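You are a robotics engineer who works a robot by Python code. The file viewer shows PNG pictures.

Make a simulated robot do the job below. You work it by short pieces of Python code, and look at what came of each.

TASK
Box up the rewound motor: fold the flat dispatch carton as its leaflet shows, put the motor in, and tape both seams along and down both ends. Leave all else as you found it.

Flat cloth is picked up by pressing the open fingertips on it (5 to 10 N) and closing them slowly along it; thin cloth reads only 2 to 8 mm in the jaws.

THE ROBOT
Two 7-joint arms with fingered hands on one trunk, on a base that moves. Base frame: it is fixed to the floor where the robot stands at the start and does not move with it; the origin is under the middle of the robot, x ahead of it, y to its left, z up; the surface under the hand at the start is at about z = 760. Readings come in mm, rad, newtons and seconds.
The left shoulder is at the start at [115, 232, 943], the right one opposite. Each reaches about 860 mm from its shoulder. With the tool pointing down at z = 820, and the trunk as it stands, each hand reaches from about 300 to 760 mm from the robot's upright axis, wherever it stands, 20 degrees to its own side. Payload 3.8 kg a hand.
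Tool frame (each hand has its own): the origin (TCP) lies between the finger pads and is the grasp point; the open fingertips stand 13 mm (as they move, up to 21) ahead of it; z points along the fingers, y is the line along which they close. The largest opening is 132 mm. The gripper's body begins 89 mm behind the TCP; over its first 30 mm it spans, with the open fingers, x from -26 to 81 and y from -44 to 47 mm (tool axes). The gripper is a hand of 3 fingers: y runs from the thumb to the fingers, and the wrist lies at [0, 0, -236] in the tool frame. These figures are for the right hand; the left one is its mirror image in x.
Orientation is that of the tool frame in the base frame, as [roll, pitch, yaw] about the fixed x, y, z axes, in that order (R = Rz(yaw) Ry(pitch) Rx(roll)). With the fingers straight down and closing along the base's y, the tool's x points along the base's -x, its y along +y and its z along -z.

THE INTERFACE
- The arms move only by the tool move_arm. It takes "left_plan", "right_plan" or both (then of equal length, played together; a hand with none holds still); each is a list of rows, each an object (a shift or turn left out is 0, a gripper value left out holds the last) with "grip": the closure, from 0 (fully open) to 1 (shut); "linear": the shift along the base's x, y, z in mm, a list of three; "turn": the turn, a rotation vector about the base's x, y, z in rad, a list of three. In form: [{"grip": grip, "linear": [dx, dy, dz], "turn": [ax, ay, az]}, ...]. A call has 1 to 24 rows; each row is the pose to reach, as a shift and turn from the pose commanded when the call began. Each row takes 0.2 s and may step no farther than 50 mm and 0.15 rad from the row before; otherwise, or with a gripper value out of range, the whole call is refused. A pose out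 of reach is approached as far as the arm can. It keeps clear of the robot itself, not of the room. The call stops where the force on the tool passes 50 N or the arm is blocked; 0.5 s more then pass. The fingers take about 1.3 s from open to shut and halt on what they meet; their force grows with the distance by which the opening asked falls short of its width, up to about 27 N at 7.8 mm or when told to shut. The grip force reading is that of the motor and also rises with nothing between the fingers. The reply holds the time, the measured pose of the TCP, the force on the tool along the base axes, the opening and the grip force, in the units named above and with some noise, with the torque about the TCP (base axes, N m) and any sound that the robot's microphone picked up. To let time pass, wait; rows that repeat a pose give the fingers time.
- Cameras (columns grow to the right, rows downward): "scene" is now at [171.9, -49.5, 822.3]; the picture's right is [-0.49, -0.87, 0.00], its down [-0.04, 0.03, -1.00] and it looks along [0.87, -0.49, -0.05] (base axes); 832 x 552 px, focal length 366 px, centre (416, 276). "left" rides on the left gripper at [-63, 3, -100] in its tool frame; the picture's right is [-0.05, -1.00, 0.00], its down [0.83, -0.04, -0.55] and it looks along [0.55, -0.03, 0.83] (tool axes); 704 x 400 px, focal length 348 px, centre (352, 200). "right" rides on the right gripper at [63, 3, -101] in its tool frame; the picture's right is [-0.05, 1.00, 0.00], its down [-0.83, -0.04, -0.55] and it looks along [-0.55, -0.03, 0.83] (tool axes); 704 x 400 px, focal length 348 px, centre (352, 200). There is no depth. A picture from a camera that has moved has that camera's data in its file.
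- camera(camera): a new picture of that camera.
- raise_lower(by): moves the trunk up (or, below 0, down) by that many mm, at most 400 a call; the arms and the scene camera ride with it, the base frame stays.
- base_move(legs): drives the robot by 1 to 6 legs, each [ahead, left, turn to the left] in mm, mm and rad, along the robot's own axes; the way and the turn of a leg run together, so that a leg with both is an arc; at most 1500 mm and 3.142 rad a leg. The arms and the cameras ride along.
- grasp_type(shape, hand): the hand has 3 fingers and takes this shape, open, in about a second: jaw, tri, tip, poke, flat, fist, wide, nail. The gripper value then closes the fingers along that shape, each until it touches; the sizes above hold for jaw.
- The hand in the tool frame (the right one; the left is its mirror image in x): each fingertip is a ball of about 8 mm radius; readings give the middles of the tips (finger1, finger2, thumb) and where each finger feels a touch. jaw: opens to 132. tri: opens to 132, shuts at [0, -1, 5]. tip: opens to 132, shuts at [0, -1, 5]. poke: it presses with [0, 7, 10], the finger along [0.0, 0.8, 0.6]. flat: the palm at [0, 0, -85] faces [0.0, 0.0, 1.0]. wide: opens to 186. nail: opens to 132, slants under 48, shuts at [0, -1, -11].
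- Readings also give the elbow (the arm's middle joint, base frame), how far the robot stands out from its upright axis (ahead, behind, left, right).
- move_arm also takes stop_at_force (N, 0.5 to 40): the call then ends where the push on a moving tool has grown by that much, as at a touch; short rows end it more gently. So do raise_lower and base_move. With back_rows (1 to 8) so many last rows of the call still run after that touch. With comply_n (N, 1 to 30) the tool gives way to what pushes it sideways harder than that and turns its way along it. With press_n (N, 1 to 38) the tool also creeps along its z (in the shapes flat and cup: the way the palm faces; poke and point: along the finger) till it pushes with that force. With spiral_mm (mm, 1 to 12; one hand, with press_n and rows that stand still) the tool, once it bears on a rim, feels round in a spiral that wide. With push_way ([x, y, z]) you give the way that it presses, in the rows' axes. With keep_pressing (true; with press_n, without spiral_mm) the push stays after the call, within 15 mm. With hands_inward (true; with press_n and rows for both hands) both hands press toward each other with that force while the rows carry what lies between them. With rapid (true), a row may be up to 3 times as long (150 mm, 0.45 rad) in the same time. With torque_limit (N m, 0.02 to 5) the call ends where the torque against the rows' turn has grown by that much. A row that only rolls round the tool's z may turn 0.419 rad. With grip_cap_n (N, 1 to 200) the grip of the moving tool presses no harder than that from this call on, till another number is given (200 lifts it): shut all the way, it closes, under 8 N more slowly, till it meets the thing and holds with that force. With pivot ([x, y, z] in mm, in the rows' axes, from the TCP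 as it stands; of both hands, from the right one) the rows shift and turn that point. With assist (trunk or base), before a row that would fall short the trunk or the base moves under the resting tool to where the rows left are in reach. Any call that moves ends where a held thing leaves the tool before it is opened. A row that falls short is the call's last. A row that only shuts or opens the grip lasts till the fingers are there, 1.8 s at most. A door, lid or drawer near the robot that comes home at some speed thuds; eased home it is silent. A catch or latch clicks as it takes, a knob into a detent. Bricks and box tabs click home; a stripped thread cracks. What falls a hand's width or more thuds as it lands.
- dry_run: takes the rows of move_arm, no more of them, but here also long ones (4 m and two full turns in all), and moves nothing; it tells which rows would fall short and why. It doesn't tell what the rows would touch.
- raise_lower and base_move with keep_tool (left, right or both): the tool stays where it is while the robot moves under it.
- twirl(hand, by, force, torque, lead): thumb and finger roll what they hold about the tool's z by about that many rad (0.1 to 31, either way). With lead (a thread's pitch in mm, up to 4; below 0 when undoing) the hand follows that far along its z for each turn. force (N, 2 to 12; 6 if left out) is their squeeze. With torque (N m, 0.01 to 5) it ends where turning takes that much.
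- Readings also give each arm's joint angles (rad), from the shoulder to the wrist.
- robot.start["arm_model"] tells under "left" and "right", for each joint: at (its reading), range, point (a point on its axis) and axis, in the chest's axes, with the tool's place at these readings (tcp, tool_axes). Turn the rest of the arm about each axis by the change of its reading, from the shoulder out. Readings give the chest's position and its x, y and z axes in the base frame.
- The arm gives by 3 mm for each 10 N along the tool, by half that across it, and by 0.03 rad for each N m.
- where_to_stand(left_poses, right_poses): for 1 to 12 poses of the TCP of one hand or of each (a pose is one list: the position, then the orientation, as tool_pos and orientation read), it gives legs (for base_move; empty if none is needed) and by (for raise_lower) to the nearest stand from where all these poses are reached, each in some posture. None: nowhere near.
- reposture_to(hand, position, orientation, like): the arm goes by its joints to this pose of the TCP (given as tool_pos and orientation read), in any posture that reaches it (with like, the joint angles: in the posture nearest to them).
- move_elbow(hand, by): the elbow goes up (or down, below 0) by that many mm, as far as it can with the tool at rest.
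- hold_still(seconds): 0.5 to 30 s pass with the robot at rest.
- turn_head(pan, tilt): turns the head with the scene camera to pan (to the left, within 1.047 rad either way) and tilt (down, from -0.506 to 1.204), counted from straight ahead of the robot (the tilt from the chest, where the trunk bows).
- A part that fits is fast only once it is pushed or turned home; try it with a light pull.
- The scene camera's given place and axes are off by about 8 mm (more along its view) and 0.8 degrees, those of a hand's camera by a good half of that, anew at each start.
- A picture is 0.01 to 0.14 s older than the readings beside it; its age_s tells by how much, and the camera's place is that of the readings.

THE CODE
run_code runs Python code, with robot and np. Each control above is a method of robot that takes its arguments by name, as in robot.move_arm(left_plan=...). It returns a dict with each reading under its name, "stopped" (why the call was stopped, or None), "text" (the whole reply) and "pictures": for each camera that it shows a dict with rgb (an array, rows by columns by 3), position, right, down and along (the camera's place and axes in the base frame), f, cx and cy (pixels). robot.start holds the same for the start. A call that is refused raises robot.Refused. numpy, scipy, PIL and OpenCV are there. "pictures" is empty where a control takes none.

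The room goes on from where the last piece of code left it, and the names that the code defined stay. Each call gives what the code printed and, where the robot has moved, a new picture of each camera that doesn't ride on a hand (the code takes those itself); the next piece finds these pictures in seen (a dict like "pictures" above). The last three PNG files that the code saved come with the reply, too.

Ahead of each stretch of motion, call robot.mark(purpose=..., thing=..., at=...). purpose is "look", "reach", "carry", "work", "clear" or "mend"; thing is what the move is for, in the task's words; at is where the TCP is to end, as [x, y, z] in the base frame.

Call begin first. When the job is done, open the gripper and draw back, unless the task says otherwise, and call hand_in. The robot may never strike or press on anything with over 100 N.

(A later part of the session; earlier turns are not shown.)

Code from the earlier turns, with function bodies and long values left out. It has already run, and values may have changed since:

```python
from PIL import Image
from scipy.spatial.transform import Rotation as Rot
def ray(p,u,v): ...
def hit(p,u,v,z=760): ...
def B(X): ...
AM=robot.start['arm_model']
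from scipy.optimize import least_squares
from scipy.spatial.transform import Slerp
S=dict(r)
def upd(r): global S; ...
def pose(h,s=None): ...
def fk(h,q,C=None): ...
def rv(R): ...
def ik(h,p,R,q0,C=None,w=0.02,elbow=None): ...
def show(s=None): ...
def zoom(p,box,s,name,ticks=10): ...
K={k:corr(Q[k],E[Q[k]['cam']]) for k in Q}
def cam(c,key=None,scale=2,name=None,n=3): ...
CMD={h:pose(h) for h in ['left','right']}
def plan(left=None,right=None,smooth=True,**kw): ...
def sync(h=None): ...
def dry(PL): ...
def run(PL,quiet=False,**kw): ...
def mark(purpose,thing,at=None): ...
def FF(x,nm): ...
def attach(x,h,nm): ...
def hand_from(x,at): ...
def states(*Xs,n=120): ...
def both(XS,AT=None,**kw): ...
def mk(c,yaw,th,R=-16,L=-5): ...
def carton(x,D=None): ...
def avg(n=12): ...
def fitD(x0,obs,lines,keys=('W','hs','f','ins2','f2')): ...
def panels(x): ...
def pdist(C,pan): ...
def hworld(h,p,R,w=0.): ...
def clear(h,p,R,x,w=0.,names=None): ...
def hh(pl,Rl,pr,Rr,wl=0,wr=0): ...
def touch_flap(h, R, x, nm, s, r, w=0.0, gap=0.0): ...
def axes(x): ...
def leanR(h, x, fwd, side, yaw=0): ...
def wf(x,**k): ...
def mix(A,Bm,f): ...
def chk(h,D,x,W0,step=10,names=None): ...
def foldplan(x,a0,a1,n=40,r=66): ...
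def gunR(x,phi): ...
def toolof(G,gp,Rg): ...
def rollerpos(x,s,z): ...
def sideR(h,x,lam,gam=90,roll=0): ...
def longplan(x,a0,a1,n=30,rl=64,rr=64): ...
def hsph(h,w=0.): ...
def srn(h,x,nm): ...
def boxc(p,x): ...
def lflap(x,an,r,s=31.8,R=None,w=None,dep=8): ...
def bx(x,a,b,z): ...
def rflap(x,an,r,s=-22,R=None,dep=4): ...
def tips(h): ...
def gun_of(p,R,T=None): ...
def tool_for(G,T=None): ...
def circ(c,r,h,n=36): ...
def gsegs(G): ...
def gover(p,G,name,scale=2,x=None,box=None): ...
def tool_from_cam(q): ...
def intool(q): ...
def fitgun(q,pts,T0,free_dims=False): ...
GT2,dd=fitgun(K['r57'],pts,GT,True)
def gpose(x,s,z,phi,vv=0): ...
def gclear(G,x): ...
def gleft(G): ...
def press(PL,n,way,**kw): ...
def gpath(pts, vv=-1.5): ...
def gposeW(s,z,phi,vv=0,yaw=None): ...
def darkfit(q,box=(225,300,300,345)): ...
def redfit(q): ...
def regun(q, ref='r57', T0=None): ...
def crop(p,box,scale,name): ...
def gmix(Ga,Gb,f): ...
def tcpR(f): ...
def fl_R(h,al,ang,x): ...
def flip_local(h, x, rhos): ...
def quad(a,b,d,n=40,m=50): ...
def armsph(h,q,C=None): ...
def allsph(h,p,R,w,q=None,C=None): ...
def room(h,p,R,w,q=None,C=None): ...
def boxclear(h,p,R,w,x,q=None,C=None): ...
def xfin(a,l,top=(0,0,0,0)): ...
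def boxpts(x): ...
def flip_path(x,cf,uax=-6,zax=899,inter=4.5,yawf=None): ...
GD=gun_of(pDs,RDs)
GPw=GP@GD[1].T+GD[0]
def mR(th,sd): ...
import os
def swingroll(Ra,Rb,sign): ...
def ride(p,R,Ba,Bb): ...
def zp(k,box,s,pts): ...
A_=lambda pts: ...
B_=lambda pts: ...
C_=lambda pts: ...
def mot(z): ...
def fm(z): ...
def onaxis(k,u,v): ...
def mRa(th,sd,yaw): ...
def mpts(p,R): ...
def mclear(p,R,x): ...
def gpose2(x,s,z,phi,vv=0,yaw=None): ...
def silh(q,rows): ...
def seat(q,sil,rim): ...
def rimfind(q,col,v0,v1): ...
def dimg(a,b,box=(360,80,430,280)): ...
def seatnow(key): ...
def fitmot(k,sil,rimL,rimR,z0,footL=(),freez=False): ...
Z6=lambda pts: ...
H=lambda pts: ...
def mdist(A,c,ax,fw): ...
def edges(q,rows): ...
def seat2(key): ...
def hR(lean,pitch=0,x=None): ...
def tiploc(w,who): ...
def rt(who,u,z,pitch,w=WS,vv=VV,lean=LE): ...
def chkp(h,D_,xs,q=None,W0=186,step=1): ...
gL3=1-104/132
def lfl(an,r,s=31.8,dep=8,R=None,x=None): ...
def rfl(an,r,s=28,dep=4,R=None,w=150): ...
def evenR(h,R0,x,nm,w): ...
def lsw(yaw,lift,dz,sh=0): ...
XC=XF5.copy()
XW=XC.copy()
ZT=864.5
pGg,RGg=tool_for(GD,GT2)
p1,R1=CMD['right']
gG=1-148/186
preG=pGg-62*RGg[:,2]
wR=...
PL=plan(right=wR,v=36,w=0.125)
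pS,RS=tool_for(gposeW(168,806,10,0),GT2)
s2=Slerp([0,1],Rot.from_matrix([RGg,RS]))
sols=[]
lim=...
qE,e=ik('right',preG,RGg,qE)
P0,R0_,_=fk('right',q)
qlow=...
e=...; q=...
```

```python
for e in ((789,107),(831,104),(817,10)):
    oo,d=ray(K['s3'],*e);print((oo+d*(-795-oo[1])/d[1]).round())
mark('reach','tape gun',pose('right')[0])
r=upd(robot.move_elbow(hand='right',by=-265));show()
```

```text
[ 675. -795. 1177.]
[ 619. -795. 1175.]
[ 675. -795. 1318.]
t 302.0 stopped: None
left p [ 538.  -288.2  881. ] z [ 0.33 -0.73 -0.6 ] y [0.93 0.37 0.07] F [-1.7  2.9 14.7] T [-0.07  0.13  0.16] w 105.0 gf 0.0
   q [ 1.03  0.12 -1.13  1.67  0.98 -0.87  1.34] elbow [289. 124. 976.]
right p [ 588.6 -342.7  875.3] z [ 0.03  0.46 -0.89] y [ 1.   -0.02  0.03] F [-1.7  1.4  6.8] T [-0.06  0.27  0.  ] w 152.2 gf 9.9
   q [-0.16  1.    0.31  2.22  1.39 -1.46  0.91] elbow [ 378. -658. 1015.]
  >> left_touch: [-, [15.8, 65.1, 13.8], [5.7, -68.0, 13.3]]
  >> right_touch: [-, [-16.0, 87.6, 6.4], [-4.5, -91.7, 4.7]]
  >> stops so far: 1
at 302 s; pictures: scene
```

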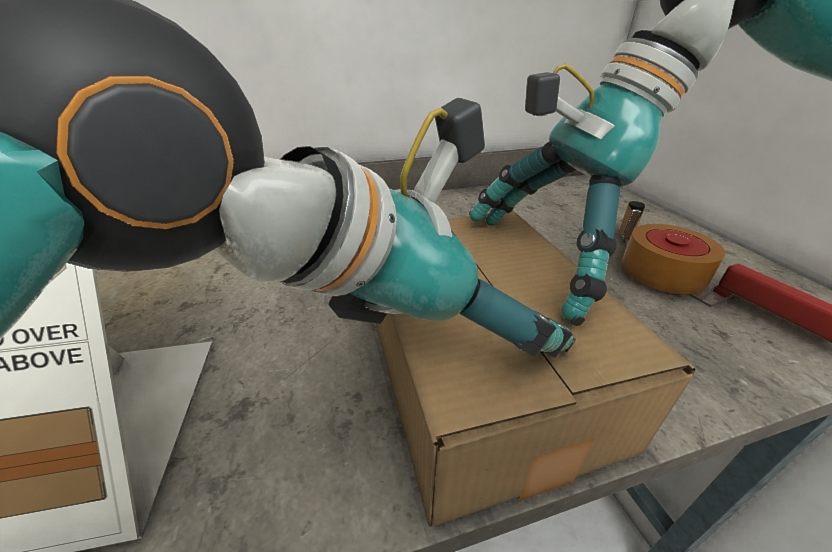

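```python
gO=1-160/186;wR[0]=(p1+[0,-6,28],R1,gO);wR[1]=wR[1][:2]+(gO,)
a=plan(right=wR,v=36,w=0.125)['right'];pl0,Rl0=CMD['left']
b=[(pl0-[0,0,min(1.5,0.75*(i+1))],Rl0,gL3) for i in range(len(a))]
q=np.array(S['right_joint angles']);o=[]
for p,R,g in a: q,e=ik('right',p,R,q);o.append(room('right',p,R,150,q)['wall'])
print(min(o),q.round(2))
r=dry({'left':b,'right':a})
if 'every row' in r['text']:
    mark('reach','tape gun',pGg);r=run({'left':b,'right':a});print(preG)
    qr=cam('right','r133',2,False);gover(qr,GD,'r.png');ql=cam('left','l133',2,'l.png')
```

```text
58 [-0.71  0.89  0.77  2.    1.18 -1.21 -1.51]
DRY 18 rows: every row is in reach
left fingertips at the last pose, as now bent (base frame): [[461.0, -470.0, 881.0], [462.0, -456.0, 862.0], [341.0, -463.0, 864.0]]
right fingertips at the last pose, as now bent (base frame): [[361.0, -731.0, 846.0], [382.0, -731.0, 858.0], [344.0, -893.0, 852.0]]
t 306.1 stopped: None
left p [ 538.  -288.7  880.6] z [ 0.33 -0.73 -0.6 ] y [0.93 0.36 0.07] F [-0.9  0.9 16.6] T [-0.09  0.09  0.03] w 103.3 gf 0.1
   q [ 1.03  0.12 -1.13  1.67  0.98 -0.87  1.34] elbow [289. 124. 976.]
right p [ 620.5 -632.   850.3] z [ 0.39  0.09 -0.92] y [-0.19  0.98  0.01] F [0.5 0.5 0.3] T [ 0.02 -0.    0.02] w 146.8 gf 0.0
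   q [-0.71  0.88  0.77  2.    1.18 -1.2  -1.51] elbow [ 233. -701. 1066.]
  >> left_touch: [-, [16.6, 63.9, 13.2], [4.6, -67.0, 12.1]]
  >> left joints allow a turn about the tool's z of: [6.283, -1.92]
  >> right joints allow a turn about the tool's z of: [5.061, -1.571]
  >> stops so far: 1
[ 622.167 -631.223  852.695]
at 306 s; pictures: scene, r.png, l.png
```

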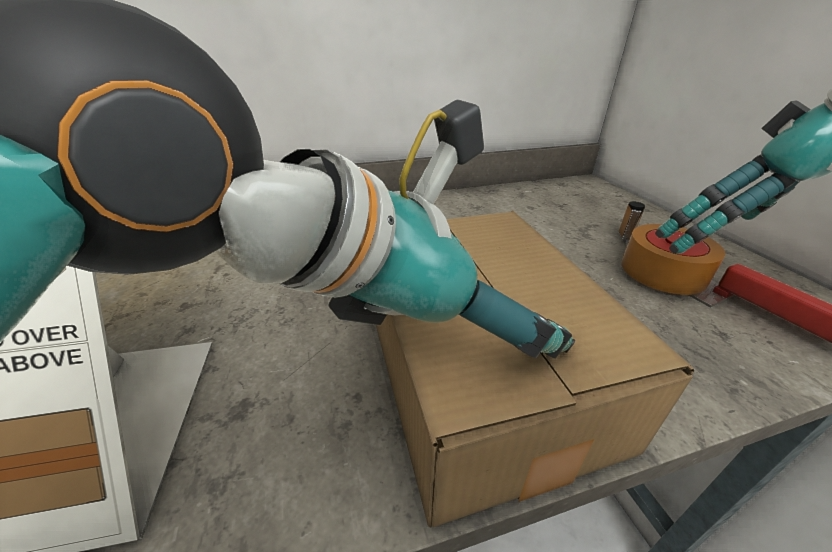

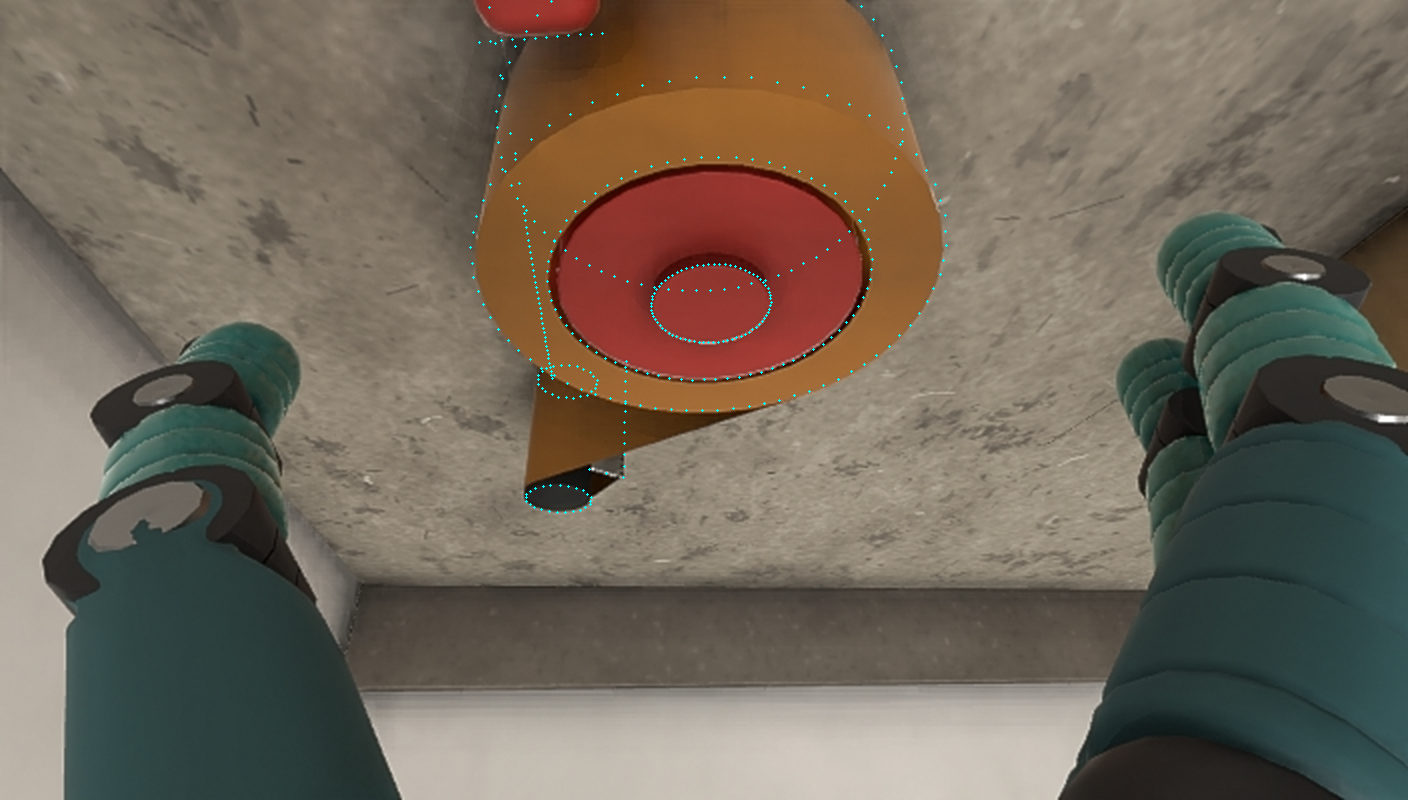

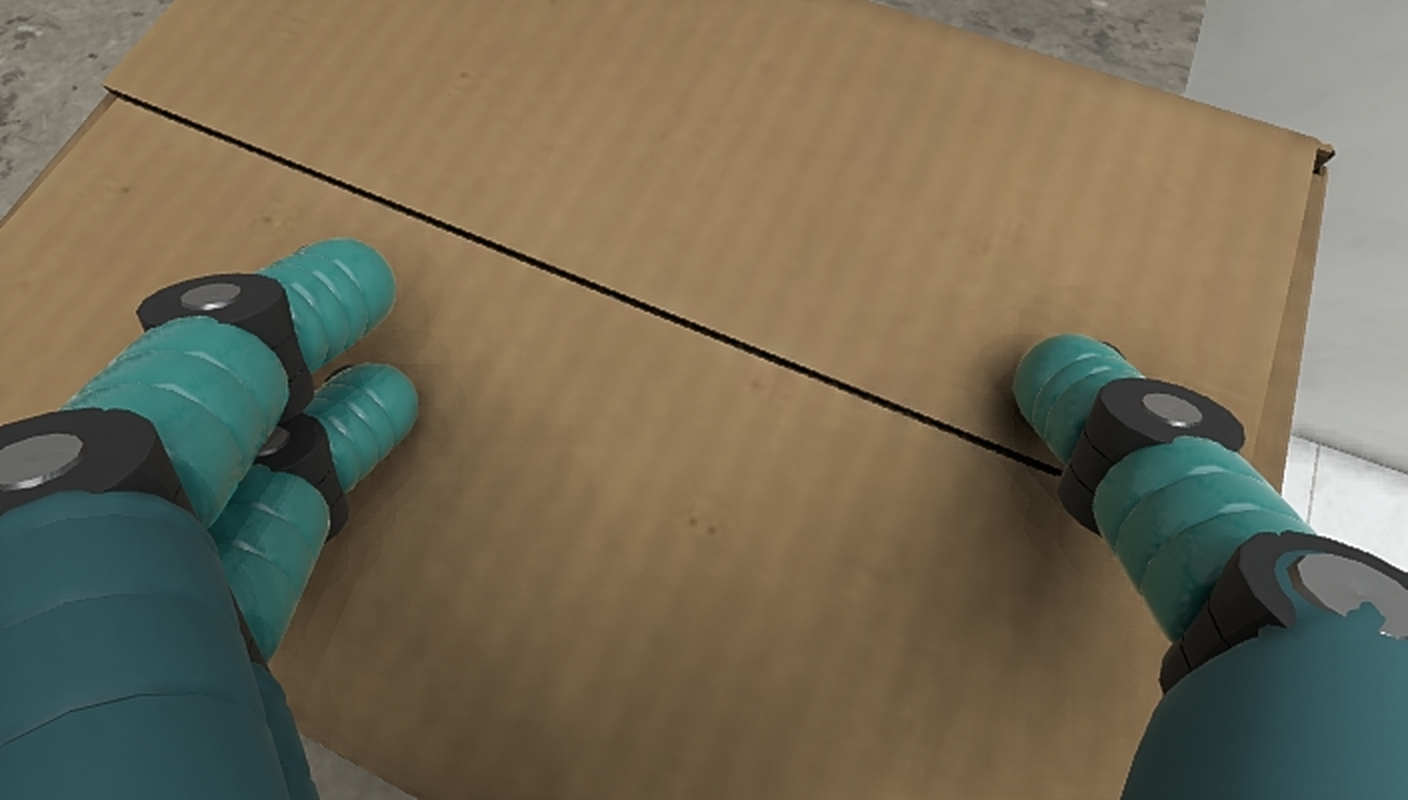

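```python
sync('right');pGg2=pGg+[0.7,0.2,-0.7]
r=run(plan(right=[(pGg2,RGg,1-138/186)],v=20),quiet=True);print(r['stopped'],pose('right')[0].round(1),B(S['right_force']).round(1),S.get('right_touch'))
run({'right':[(pGg2,RGg,1)]})
qr=cam('right','r134',2,False);GT=regun(qr);gover(qr,gun_of(*pose('right')),'r.png')
```

```text
None [ 647.8 -623.9  796.1] [-0.1 -0.5  0.2] None
t 309.8 stopped: None
left p [ 538.2 -288.5  880.7] z [ 0.33 -0.73 -0.6 ] y [0.93 0.36 0.07] F [-0.3  2.7 16.8] T [-0.11  0.13  0.  ] w 103.5 gf 0.1
   q [ 1.03  0.12 -1.13  1.67  0.98 -0.87  1.34] elbow [289. 124. 976.]
right p [ 647.9 -624.2  796.1] z [ 0.39  0.09 -0.92] y [-0.2   0.98  0.01] F [ 0.1 -1.8  0. ] T [ 0.04 -0.01  0.03] w 100.2 gf 27.0
   q [-0.58  0.89  0.6   1.87  1.09 -1.12 -1.53] elbow [ 262. -690. 1038.]
  >> left_mean force: [0.08, 2.28, 16.94]
  >> left_touch: [-, [16.6, 63.5, 13.0], [5.4, -68.1, 12.6]]
  >> right_mean force: [0.07, -0.07, -0.02]
  >> right_touch: [[11.6, 52.4, 6.0], [-11.5, 52.0, 6.3], [0.2, -52.8, 4.7]]
  >> right joints allow a turn about the tool's z of: [6.283, -1.92]
  >> stops so far: 1
seat [ 1.9 -1.   0.2  0.9  1.  -0.2] res [-1.   1.1 -0.2  0.1  0.3  0.2 -0.2] roller [-95.2 -62.2  48.1]
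at 310 s; pictures: scene, r.png
```

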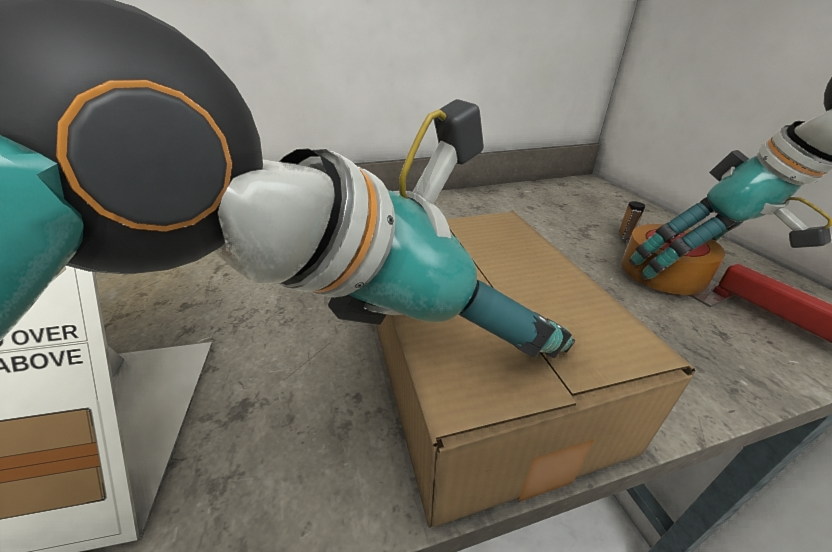

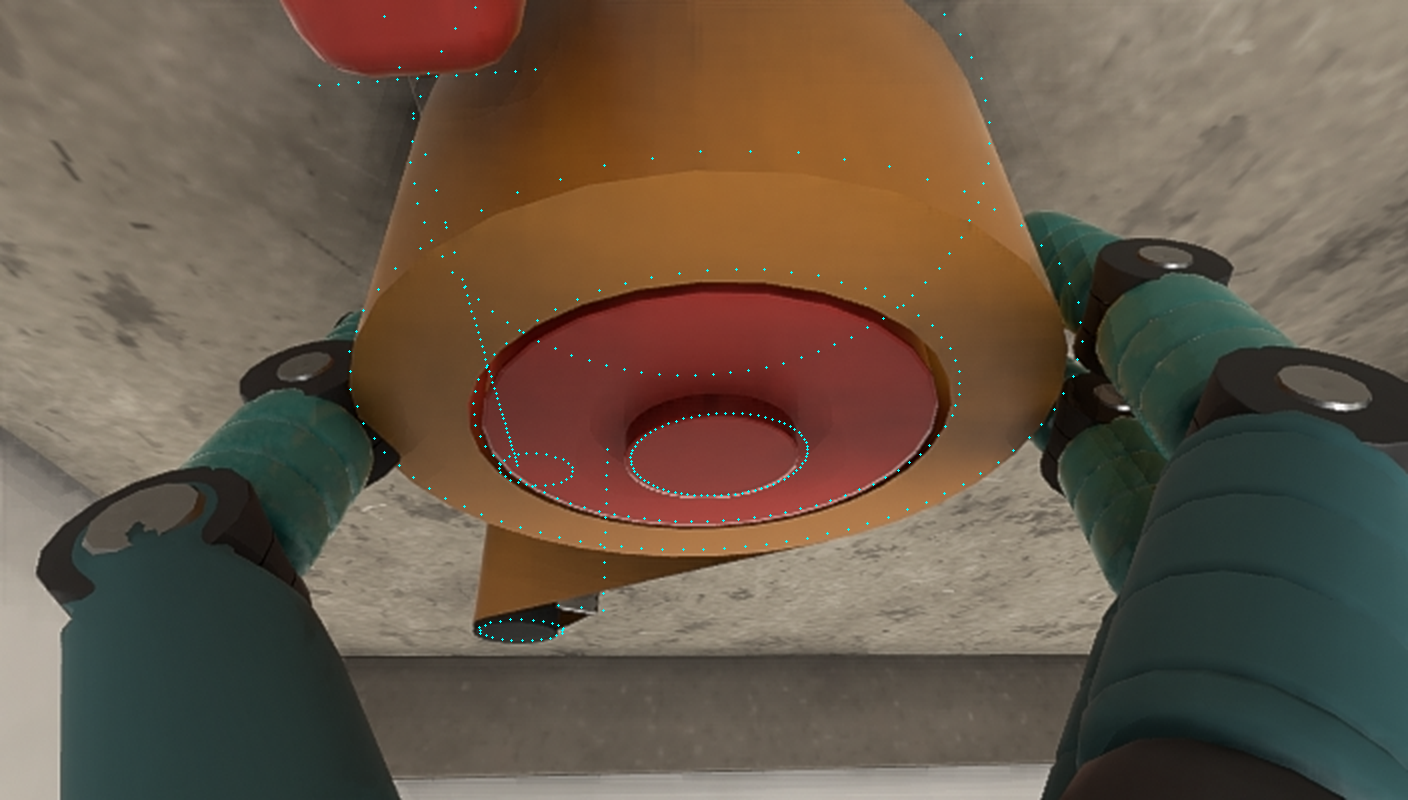

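```python
p1,R1=CMD['right'];pS,RS=tool_for(gposeW(163,807,10,0));s2=Slerp([0,1],Rot.from_matrix([R1,RS]))
wR=[(p1+[4,2,45],s2(0.02).as_matrix(),1),(np.array([700,-540,915.]),s2(0.35).as_matrix(),1),(np.array([775,-410,950.]),s2(0.78).as_matrix(),1),(pS+[14,-14,14],s2(0.98).as_matrix(),1),(pS,RS,1)]
PL=plan(right=wR,v=36,w=0.115);q=np.array(S['right_joint angles'])
for p,R,g in PL['right']:
    q,e=ik('right',p,R,q);G=gun_of(p,R);print(p.round(),q.round(2),round(e),gclear(G,XC),boxclear('right',p,R,100,XC,q),room('right',p,R,100,q)['wall'],gleft(G),(G[0]+G[1]@[-287,33,0]).round())
r=dry(PL)
```

```text
[ 648. -625.  812.] [-0.59  0.91  0.63  1.89  1.12 -1.15 -1.51] 0 (173.2, 17, 123) ('Rw', 154) 70 292.4 [ 476. -686.  808.]
[ 651. -623.  841.] [-0.6   0.95  0.69  1.91  1.18 -1.22 -1.46] 0 (171.2, 42, 128) ('Rw', 152) 65 288.7 [ 478. -681.  839.]
[ 656. -618.  859.] [-0.57  1.    0.72  1.87  1.27 -1.3  -1.39] 0 (163.7, 50, 139) ('Rw', 149) 62 284.4 [ 480. -664.  865.]
[ 663. -607.  874.] [-0.53  1.05  0.73  1.83  1.34 -1.37 -1.3 ] 0 (151.4, 54, 142) ('Rw', 142) 62 270.9 [ 485. -643.  888.]
[ 671. -593.  887.] [-0.48  1.1   0.72  1.79  1.41 -1.43 -1.21] 0 (135.5, 57, 150) ('Rw', 129) 63 255.5 [ 492. -619.  910.]
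[ 680. -577.  897.] [-0.41  1.14  0.69  1.74  1.48 -1.48 -1.12] 0 (119.2, 58, 162) ('Rt', 116) 67 239.9 [ 501. -593.  931.]
[ 689. -560.  906.] [-0.34  1.18  0.65  1.68  1.54 -1.51 -1.03] 0 (104.5, 57, 175) ('Rw', 106) 72 226.0 [ 512. -567.  950.]
[ 698. -544.  913.] [-0.27  1.21  0.6   1.63  1.6  -1.54 -0.94] 0 (93.5, 55, 188) ('Rw', 98) 78 214.6 [ 524. -543.  969.]
[ 706. -530.  920.] [-0.2   1.22  0.55  1.57  1.65 -1.57 -0.87] 0 (88.1, 53, 201) ('Rw', 96) 84 206.8 [ 537. -521.  986.]
[ 716. -515.  926.] [-0.12  1.24  0.5   1.5   1.7  -1.59 -0.79] 0 (88.0, 52, 216) ('Rw', 98) 92 200.2 [ 552. -500. 1004.]
[ 727. -500.  932.] [-0.03  1.24  0.45  1.44  1.75 -1.61 -0.72] 0 (92.9, 51, 232) ('Rw', 104) 101 191.6 [ 569. -480. 1021.]
[ 737. -485.  937.] [ 0.05  1.23  0.4   1.38  1.78 -1.62 -0.64] 0 (101.8, 51, 249) ('Rw', 113) 110 186.7 [ 587. -461. 1038.]
[ 748. -470.  942.] [ 0.12  1.22  0.36  1.32  1.81 -1.63 -0.57] 0 (84.1, 51, 268) ('Rw', 101) 120 185.1 [ 606. -443. 1053.]
[ 757. -454.  946.] [ 0.19  1.2   0.33  1.27  1.84 -1.63 -0.49] 0 (67.0, 51, 289) ('Rw', 85) 130 177.9 [ 624. -425. 1067.]
[ 766. -437.  948.] [ 0.24  1.18  0.3   1.24  1.86 -1.62 -0.41] 0 (53.7, 52, 312) ('Rw', 71) 139 170.2 [ 643. -408. 1080.]
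[ 772. -419.  950.] [ 0.27  1.14  0.29  1.22  1.89 -1.6  -0.32] 0 (44.0, 52, 336) ('Rw', 61) 148 164.5 [ 660. -392. 1091.]
[ 777. -401.  950.] [ 0.29  1.11  0.28  1.22  1.91 -1.57 -0.23] 0 (40.9, 52, 363) ('Rw', 56) 155 157.0 [ 675. -375. 1099.]
[ 782. -379.  948.] [ 0.3   1.07  0.27  1.23  1.92 -1.52 -0.14] 0 (41.5, 51, 393) ('Rt', 58) 162 146.0 [ 691. -358. 1105.]
[ 785. -357.  944.] [ 0.31  1.02  0.27  1.25  1.93 -1.46 -0.05] 0 (41.6, 50, 425) ('Rt', 60) 170 137.4 [ 706. -340. 1108.]
[ 787. -336.  939.] [ 0.3   0.97  0.26  1.28  1.94 -1.39  0.04] 0 (37.7, 48, 457) ('Rt', 59) 178 132.0 [ 720. -324. 1108.]
[ 781. -321.  930.] [ 0.28  0.93  0.26  1.33  1.94 -1.34  0.09] 0 (27.9, 42, 477) ('Rt', 50) 180 123.1 [ 720. -313. 1102.]
[ 773. -315.  923.] [ 0.25  0.91  0.26  1.37  1.93 -1.31  0.11] 0 (19.0, 35, 483) ('Rt', 41) 180 114.1 [ 714. -308. 1095.]
DRY 22 rows: every row is in reach
right fingertips at the last pose, as now bent (base frame): [[668.0, -579.0, 943.0], [668.0, -589.0, 921.0], [562.0, -542.0, 912.0]]
at 310 s; pictures: scene
```

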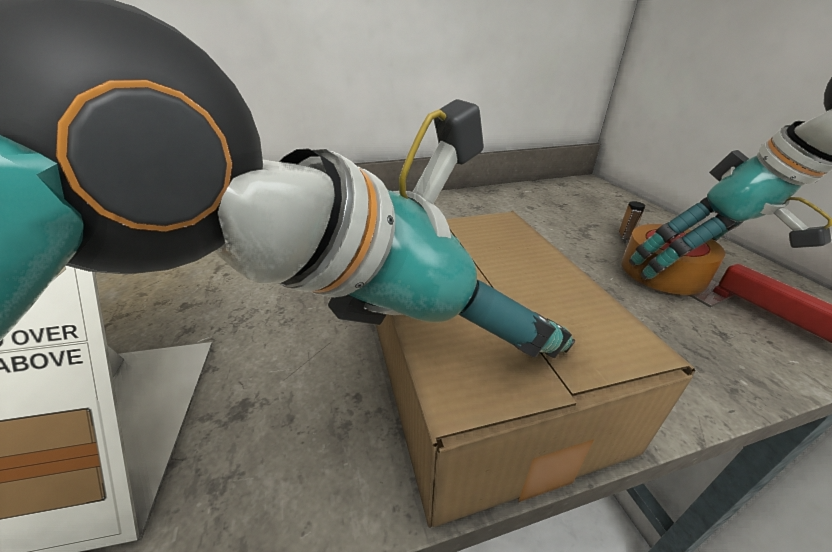

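```python
mark('carry','tape gun',pS)
run(PL)
qr=cam('right','r135',2,False);GT=regun(qr);G=gun_of(*pose('right'));print(boxc(G[0],XC),G[1].round(3))
gover(qr,G,'r.png',x=XC);qs=cam('scene','s135',2,False);gover(qs,G,'s.png',x=XC);ql=cam('left','l135',2,False);gover(ql,G,'l.png',x=XC)
```

```text
t 315.3 stopped: None
left p [ 538.1 -288.5  880.8] z [ 0.33 -0.73 -0.6 ] y [0.93 0.36 0.07] F [-1.6  2.1 17.1] T [-0.07  0.11  0.05] w 103.8 gf 0.0
   q [ 1.03  0.12 -1.13  1.67  0.98 -0.87  1.34] elbow [289. 126. 979.]
right p [ 774.8 -314.5  923.6] z [ 0.09  0.91 -0.39] y [ 0.98 -0.02  0.18] F [-0.4 -0.4 -4.1] T [-0.03 -0.06  0.05] w 99.4 gf 27.3
   q [ 0.26  0.89  0.28  1.35  1.91 -1.34  0.1 ] elbow [ 463. -579.  986.]
  >> left_touch: [-, [15.2, 64.5, 14.5], [4.8, -67.4, 13.3]]
  >> right_touch: [[11.8, 51.4, 5.0], [-12.8, 52.4, 5.4], [-0.3, -52.9, 4.4]]
  >> right joints allow a turn about the tool's z of: [3.316, -3.142]
  >> stops so far: 1
seat [ 0.7 -3.8  1.  16.9 -2.3 -3.4] res [ 4.1 -4.5 -0.   0.5  0.3  0.4  0.3] roller [-99.6 -67.5  35.7]
[159.3 -12.5 807.6] [[ 0.142  0.977  0.159]
 [-0.031  0.165 -0.986]
 [-0.989  0.135  0.054]]
at 315 s; pictures: scene, r.png, s.png, l.png
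```

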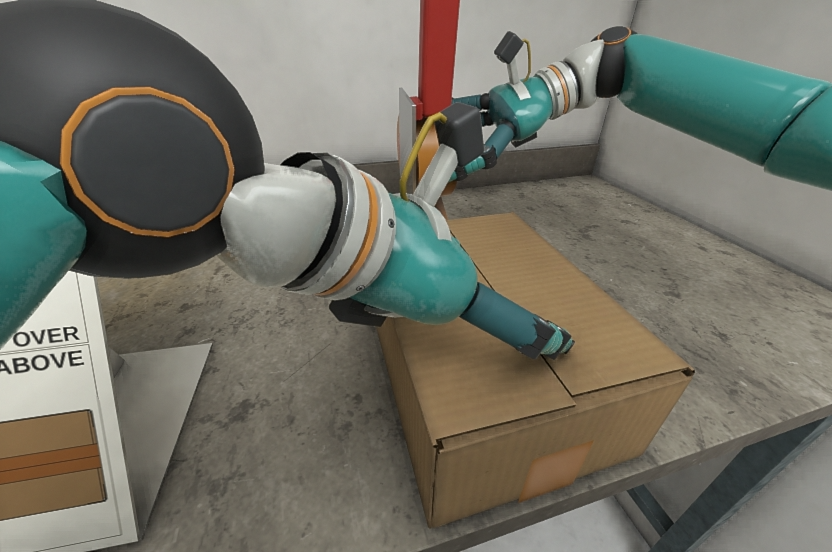

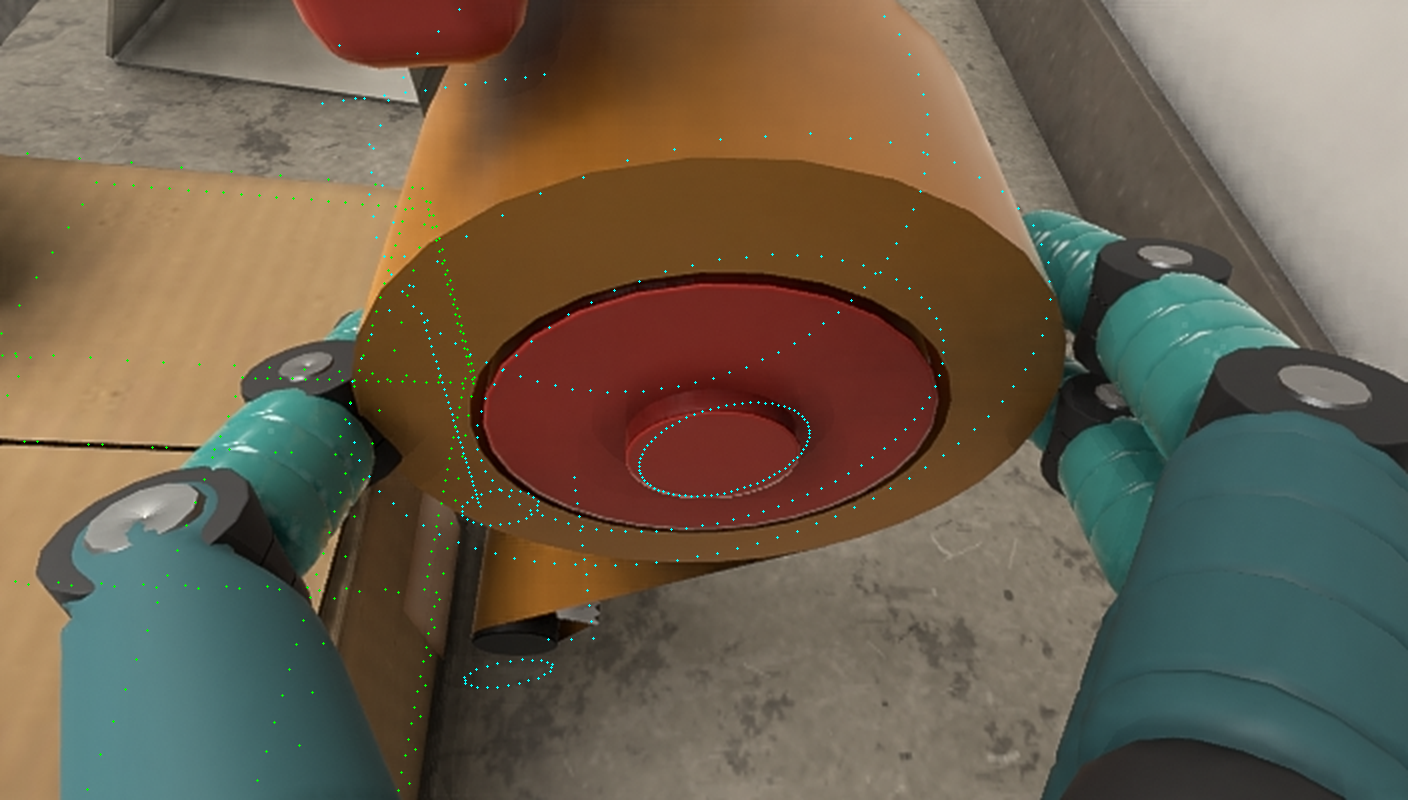

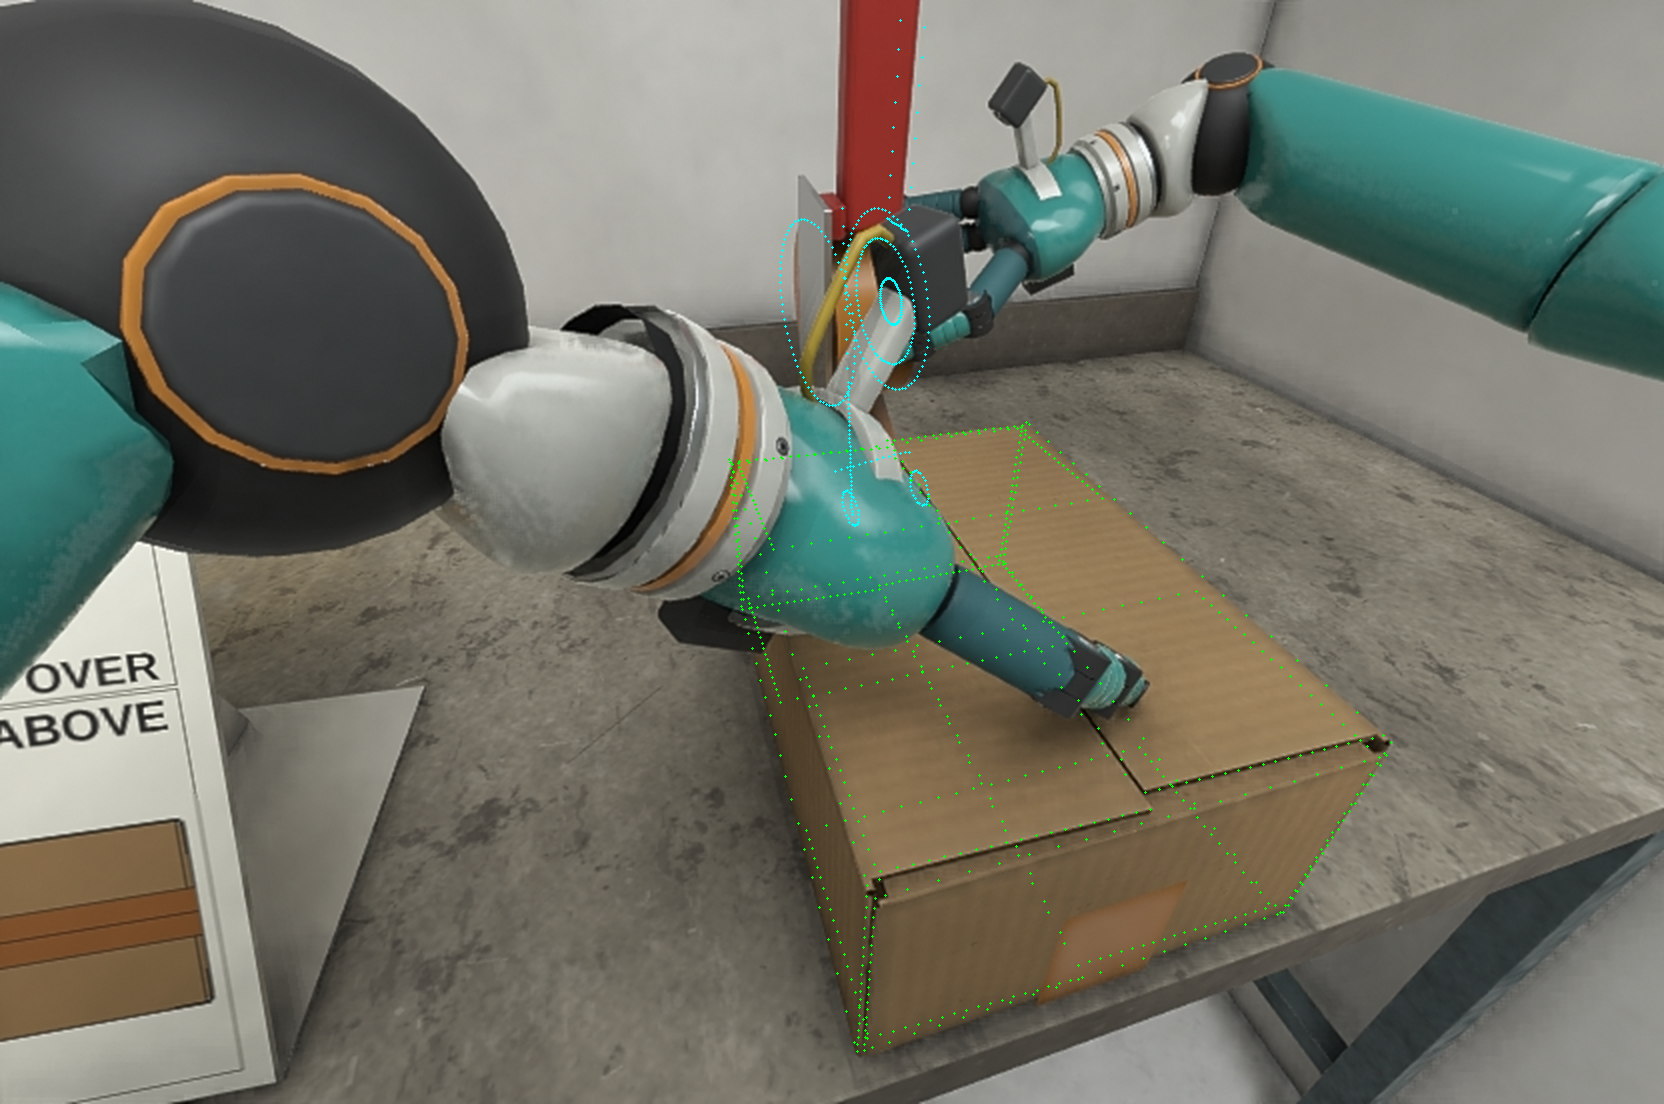

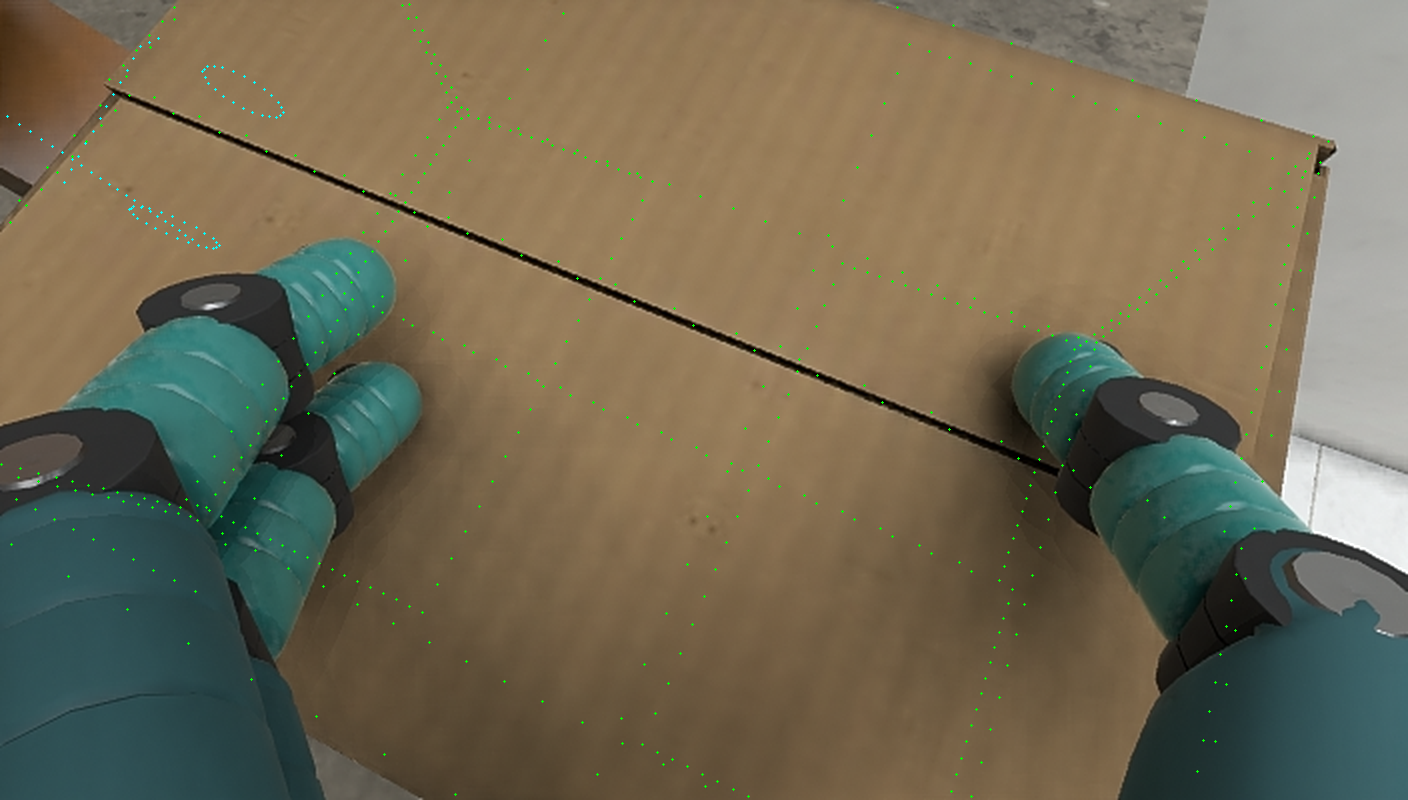

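```python
print([np.round(darkfit(K[k]),1) for k in ('r57','r134','r135')])
def mont(ks,box,s,name):
    ims=[]
    for k in ks:
        zoom(K[k],box,s,'t_.png');im=np.array(Image.open('t_.png')).astype(float);ims.append((255*(im/255)**0.6).astype(np.uint8))
    os.remove('t_.png');Image.fromarray(np.vstack(ims)).save(name)
mont(['r57','r135'],(150,280,320,345),8,'a.png')
```

```text
[array([238, 283, 324], dtype=int32), array([237, 280, 321], dtype=int32), array([225, 281, 345], dtype=int32)]
at 315 s; pictures: a.png
```

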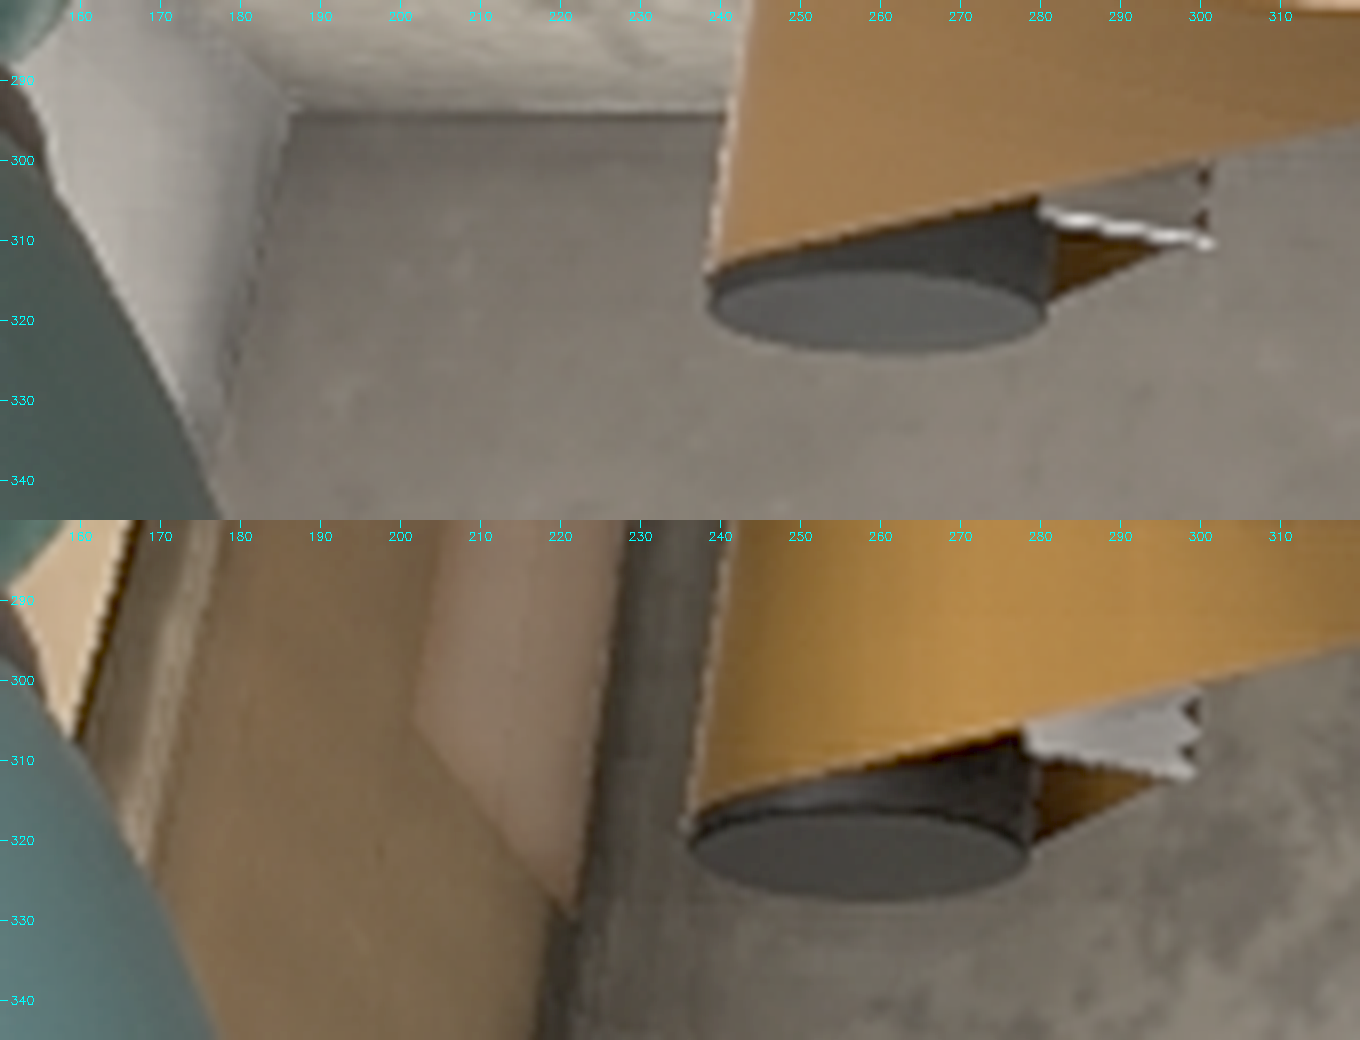

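```python
_dark0=darkfit
def darkfit(q,box=(225,300,300,345)): return q['dark'] if 'dark' in q else _dark0(q,box)
K['r135']['dark']=(235.8,280.8,327.4);GT=regun(K['r135']);G=gun_of(*pose('right'));print(boxc(G[0],XC).round(1),G[1].round(3))
q=K['r135']
print('wall foot',[boxc(hit(q,*e,761),XC).round(1) for e in ((218.5,328),(216,345),(210,395))],'top edge',[boxc(hit(q,*e,864.5),XC).round(1) for e in ((166,280),(159.5,307))],'wall top',[boxc(hit(q,*e,861),XC).round(1) for e in ((177,282),(169,322))])
print('seam',[boxc(hit(q,*e,864.5),XC).round(1) for e in ((0,220.5),(95,225.5))],'left hinge',[boxc(hit(q,*e,864.5),XC).round(1) for e in ((0,77),(200,95))])
q=K['l135'];print('seam (left cam)',[boxc(hit(q,*e,864.5),XC).round(1) for e in ((60,46),(300,142),(525,235))])
```

```text
seat [ 0.9 -1.5  1.3  3.6 -1.1 -1.1] res [-0.3  0.3 -0.1  0.1  0.3  0.1  0. ] roller [-97.6 -62.9  45.5]
[164.2  -2.7 806.4] [[ 0.173  0.984  0.032]
 [-0.017  0.035 -0.999]
 [-0.985  0.172  0.023]]
wall foot [array([133.1, -22.7, 761. ]), array([133.4, -33.7, 761. ]), array([135.2, -63. , 761. ])] top edge [array([130.6, -25.7, 864.5]), array([131. , -37.3, 864.5])] wall top [array([134.1, -25.3, 861. ]), array([135. , -42.5, 861. ])]
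seam [array([ 54. ,  -0.3, 864.5]), array([ 93.4,  -0.8, 864.5])] left hinge [array([ 10.6,  91.7, 864.5]), array([120.6,  91. , 864.5])]
seam (left cam) [array([125.1,   1. , 864.5]), array([ -1.1,   0.3, 864.5]), array([-94.1,   0.9, 864.5])]
at 315 s; pictures: none, as the robot has not moved
```

```python
way=gpath([(141.5,807,10,None)],0)
mark('work','tape up the far end',way[-1][0])
run(plan(right=way,v=6))
print(boxc(gun_of(*pose('right'))[0],XC).round(1))
qr=cam('right','r136',2,'r.png')
```

```text
t 317.0 stopped: None
left p [ 538.4 -288.6  880.7] z [ 0.33 -0.73 -0.6 ] y [0.93 0.36 0.07] F [-0.   1.7 17.3] T [-0.06  0.11 -0.09] w 102.6 gf 0.1
   q [ 1.02  0.12 -1.13  1.66  0.99 -0.86  1.33] elbow [286. 127. 980.]
right p [ 755.1 -314.4  926.3] z [ 0.12  0.92 -0.37] y [ 0.98 -0.05  0.19] F [ 3.1 -0.6 -3.7] T [-0.02 -0.36 -0.01] w 99.4 gf 27.1
   q [ 0.16  0.87  0.31  1.47  1.93 -1.27  0.13] elbow [ 435. -592.  980.]
  >> left_touch: [-, [16.5, 64.4, 12.7], [5.6, -66.9, 12.5]]
  >> right_touch: [[11.6, 52.1, 5.3], [-12.0, 53.2, 5.4], [-0.2, -52.4, 3.5]]
  >> right joints allow a turn about the tool's z of: [3.316, -3.142]
  >> stops so far: 1
[145.6   1.2 808.8]
at 317 s; pictures: scene, r.png
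```

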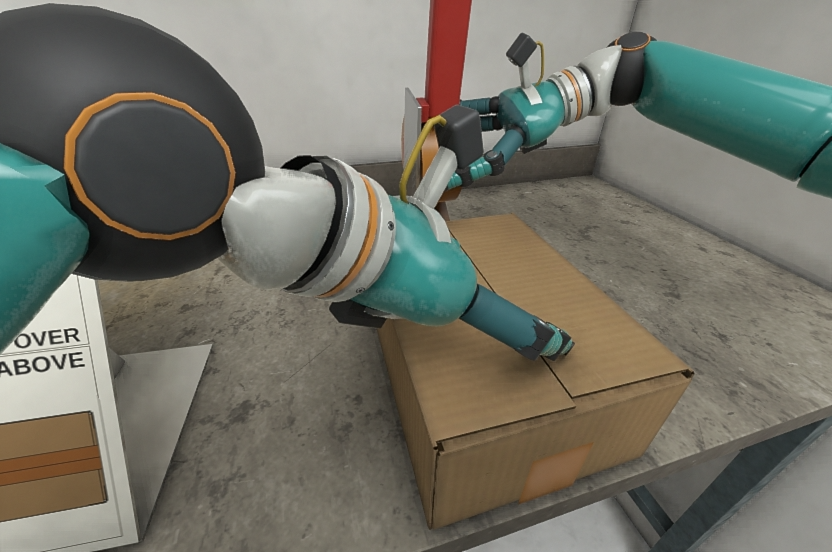

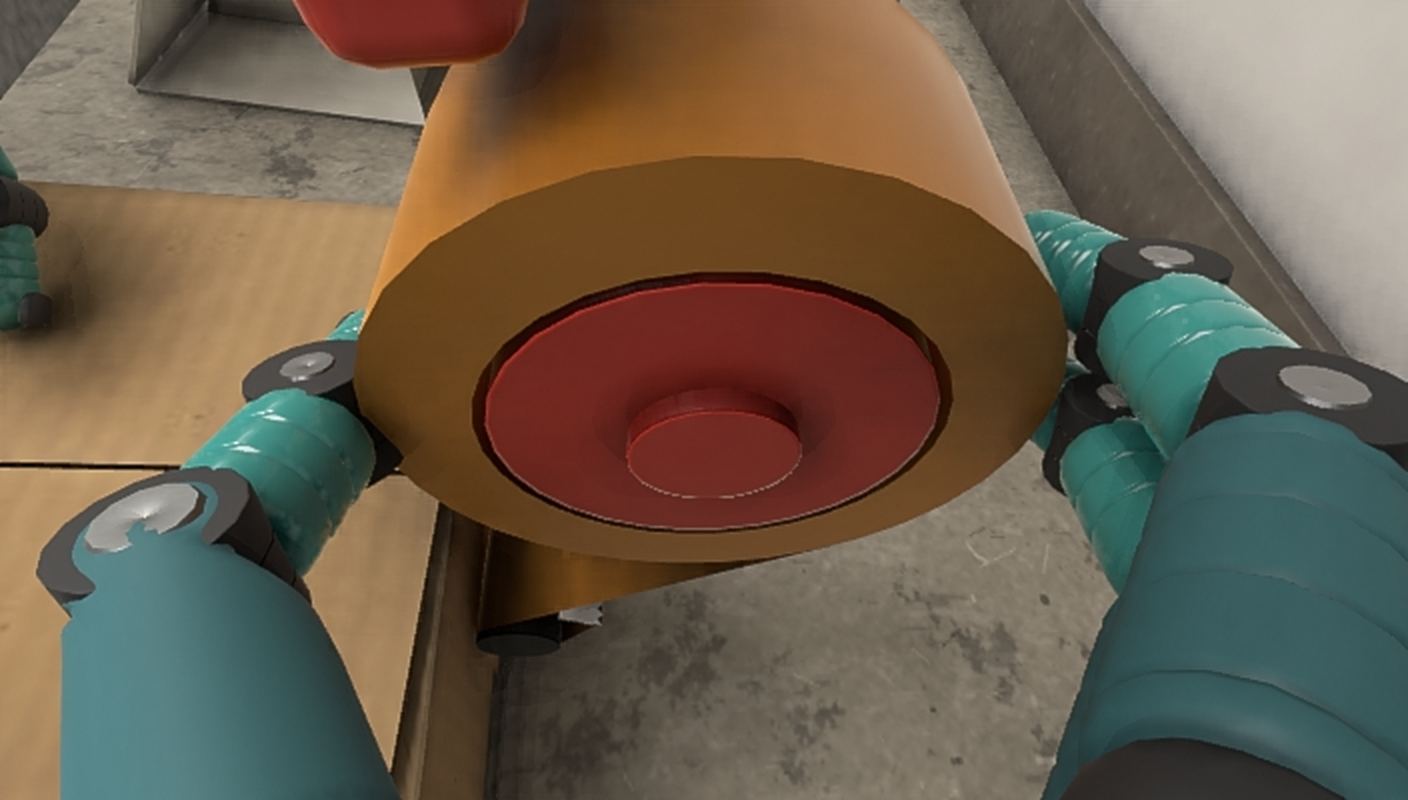

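```python
import inspect
print(XC, XW, ZT)
print(CMD)
show(S) if False else None
```

```text
[ 568.331 -304.526  813.325   -1.338    0.       0.      91.413   91.187   90.      92.539   90.      90.      90.      90.      90.   ] [ 568.331 -304.526  813.325    0.075    0.       0.      91.413   91.187   90.      92.539   90.      90.      90.      90.      90.   ] 864.5
{'left': (array([ 537.829, -288.552,  872.456]), array([[-0.174,  0.927,  0.331],
       [ 0.593,  0.367, -0.717],
       [-0.786,  0.071, -0.614]])), 'right': (array([ 751.917, -315.163,  924.136]), array([[-0.145,  0.982,  0.119],
       [ 0.389, -0.054,  0.92 ],
       [ 0.91 ,  0.18 , -0.374]]))}
at 317 s; pictures: none, as the robot has not moved
```

```python
show()
cam('right','r200',2,'right.png');cam('left','l200',2,'left.png');cam('scene','s200',2,'scene.png')
```

```text
t 317.0 stopped: None
left p [ 538.4 -288.6  880.7] z [ 0.33 -0.73 -0.6 ] y [0.93 0.36 0.07] F [-0.   1.7 17.3] T [-0.06  0.11 -0.09] w 102.6 gf 0.1
   q [ 1.02  0.12 -1.13  1.66  0.99 -0.86  1.33] elbow [286. 127. 980.]
right p [ 755.1 -314.4  926.3] z [ 0.12  0.92 -0.37] y [ 0.98 -0.05  0.19] F [ 3.1 -0.6 -3.7] T [-0.02 -0.36 -0.01] w 99.4 gf 27.1
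   q [ 0.16  0.87  0.31  1.47  1.93 -1.27  0.13] elbow [ 435. -592.  980.]
  >> left_touch: [-, [16.5, 64.4, 12.7], [5.6, -66.9, 12.5]]
  >> right_touch: [[11.6, 52.1, 5.3], [-12.0, 53.2, 5.4], [-0.2, -52.4, 3.5]]
  >> right joints allow a turn about the tool's z of: [3.316, -3.142]
  >> stops so far: 1
at 317 s; pictures: right.png, left.png, scene.png
```

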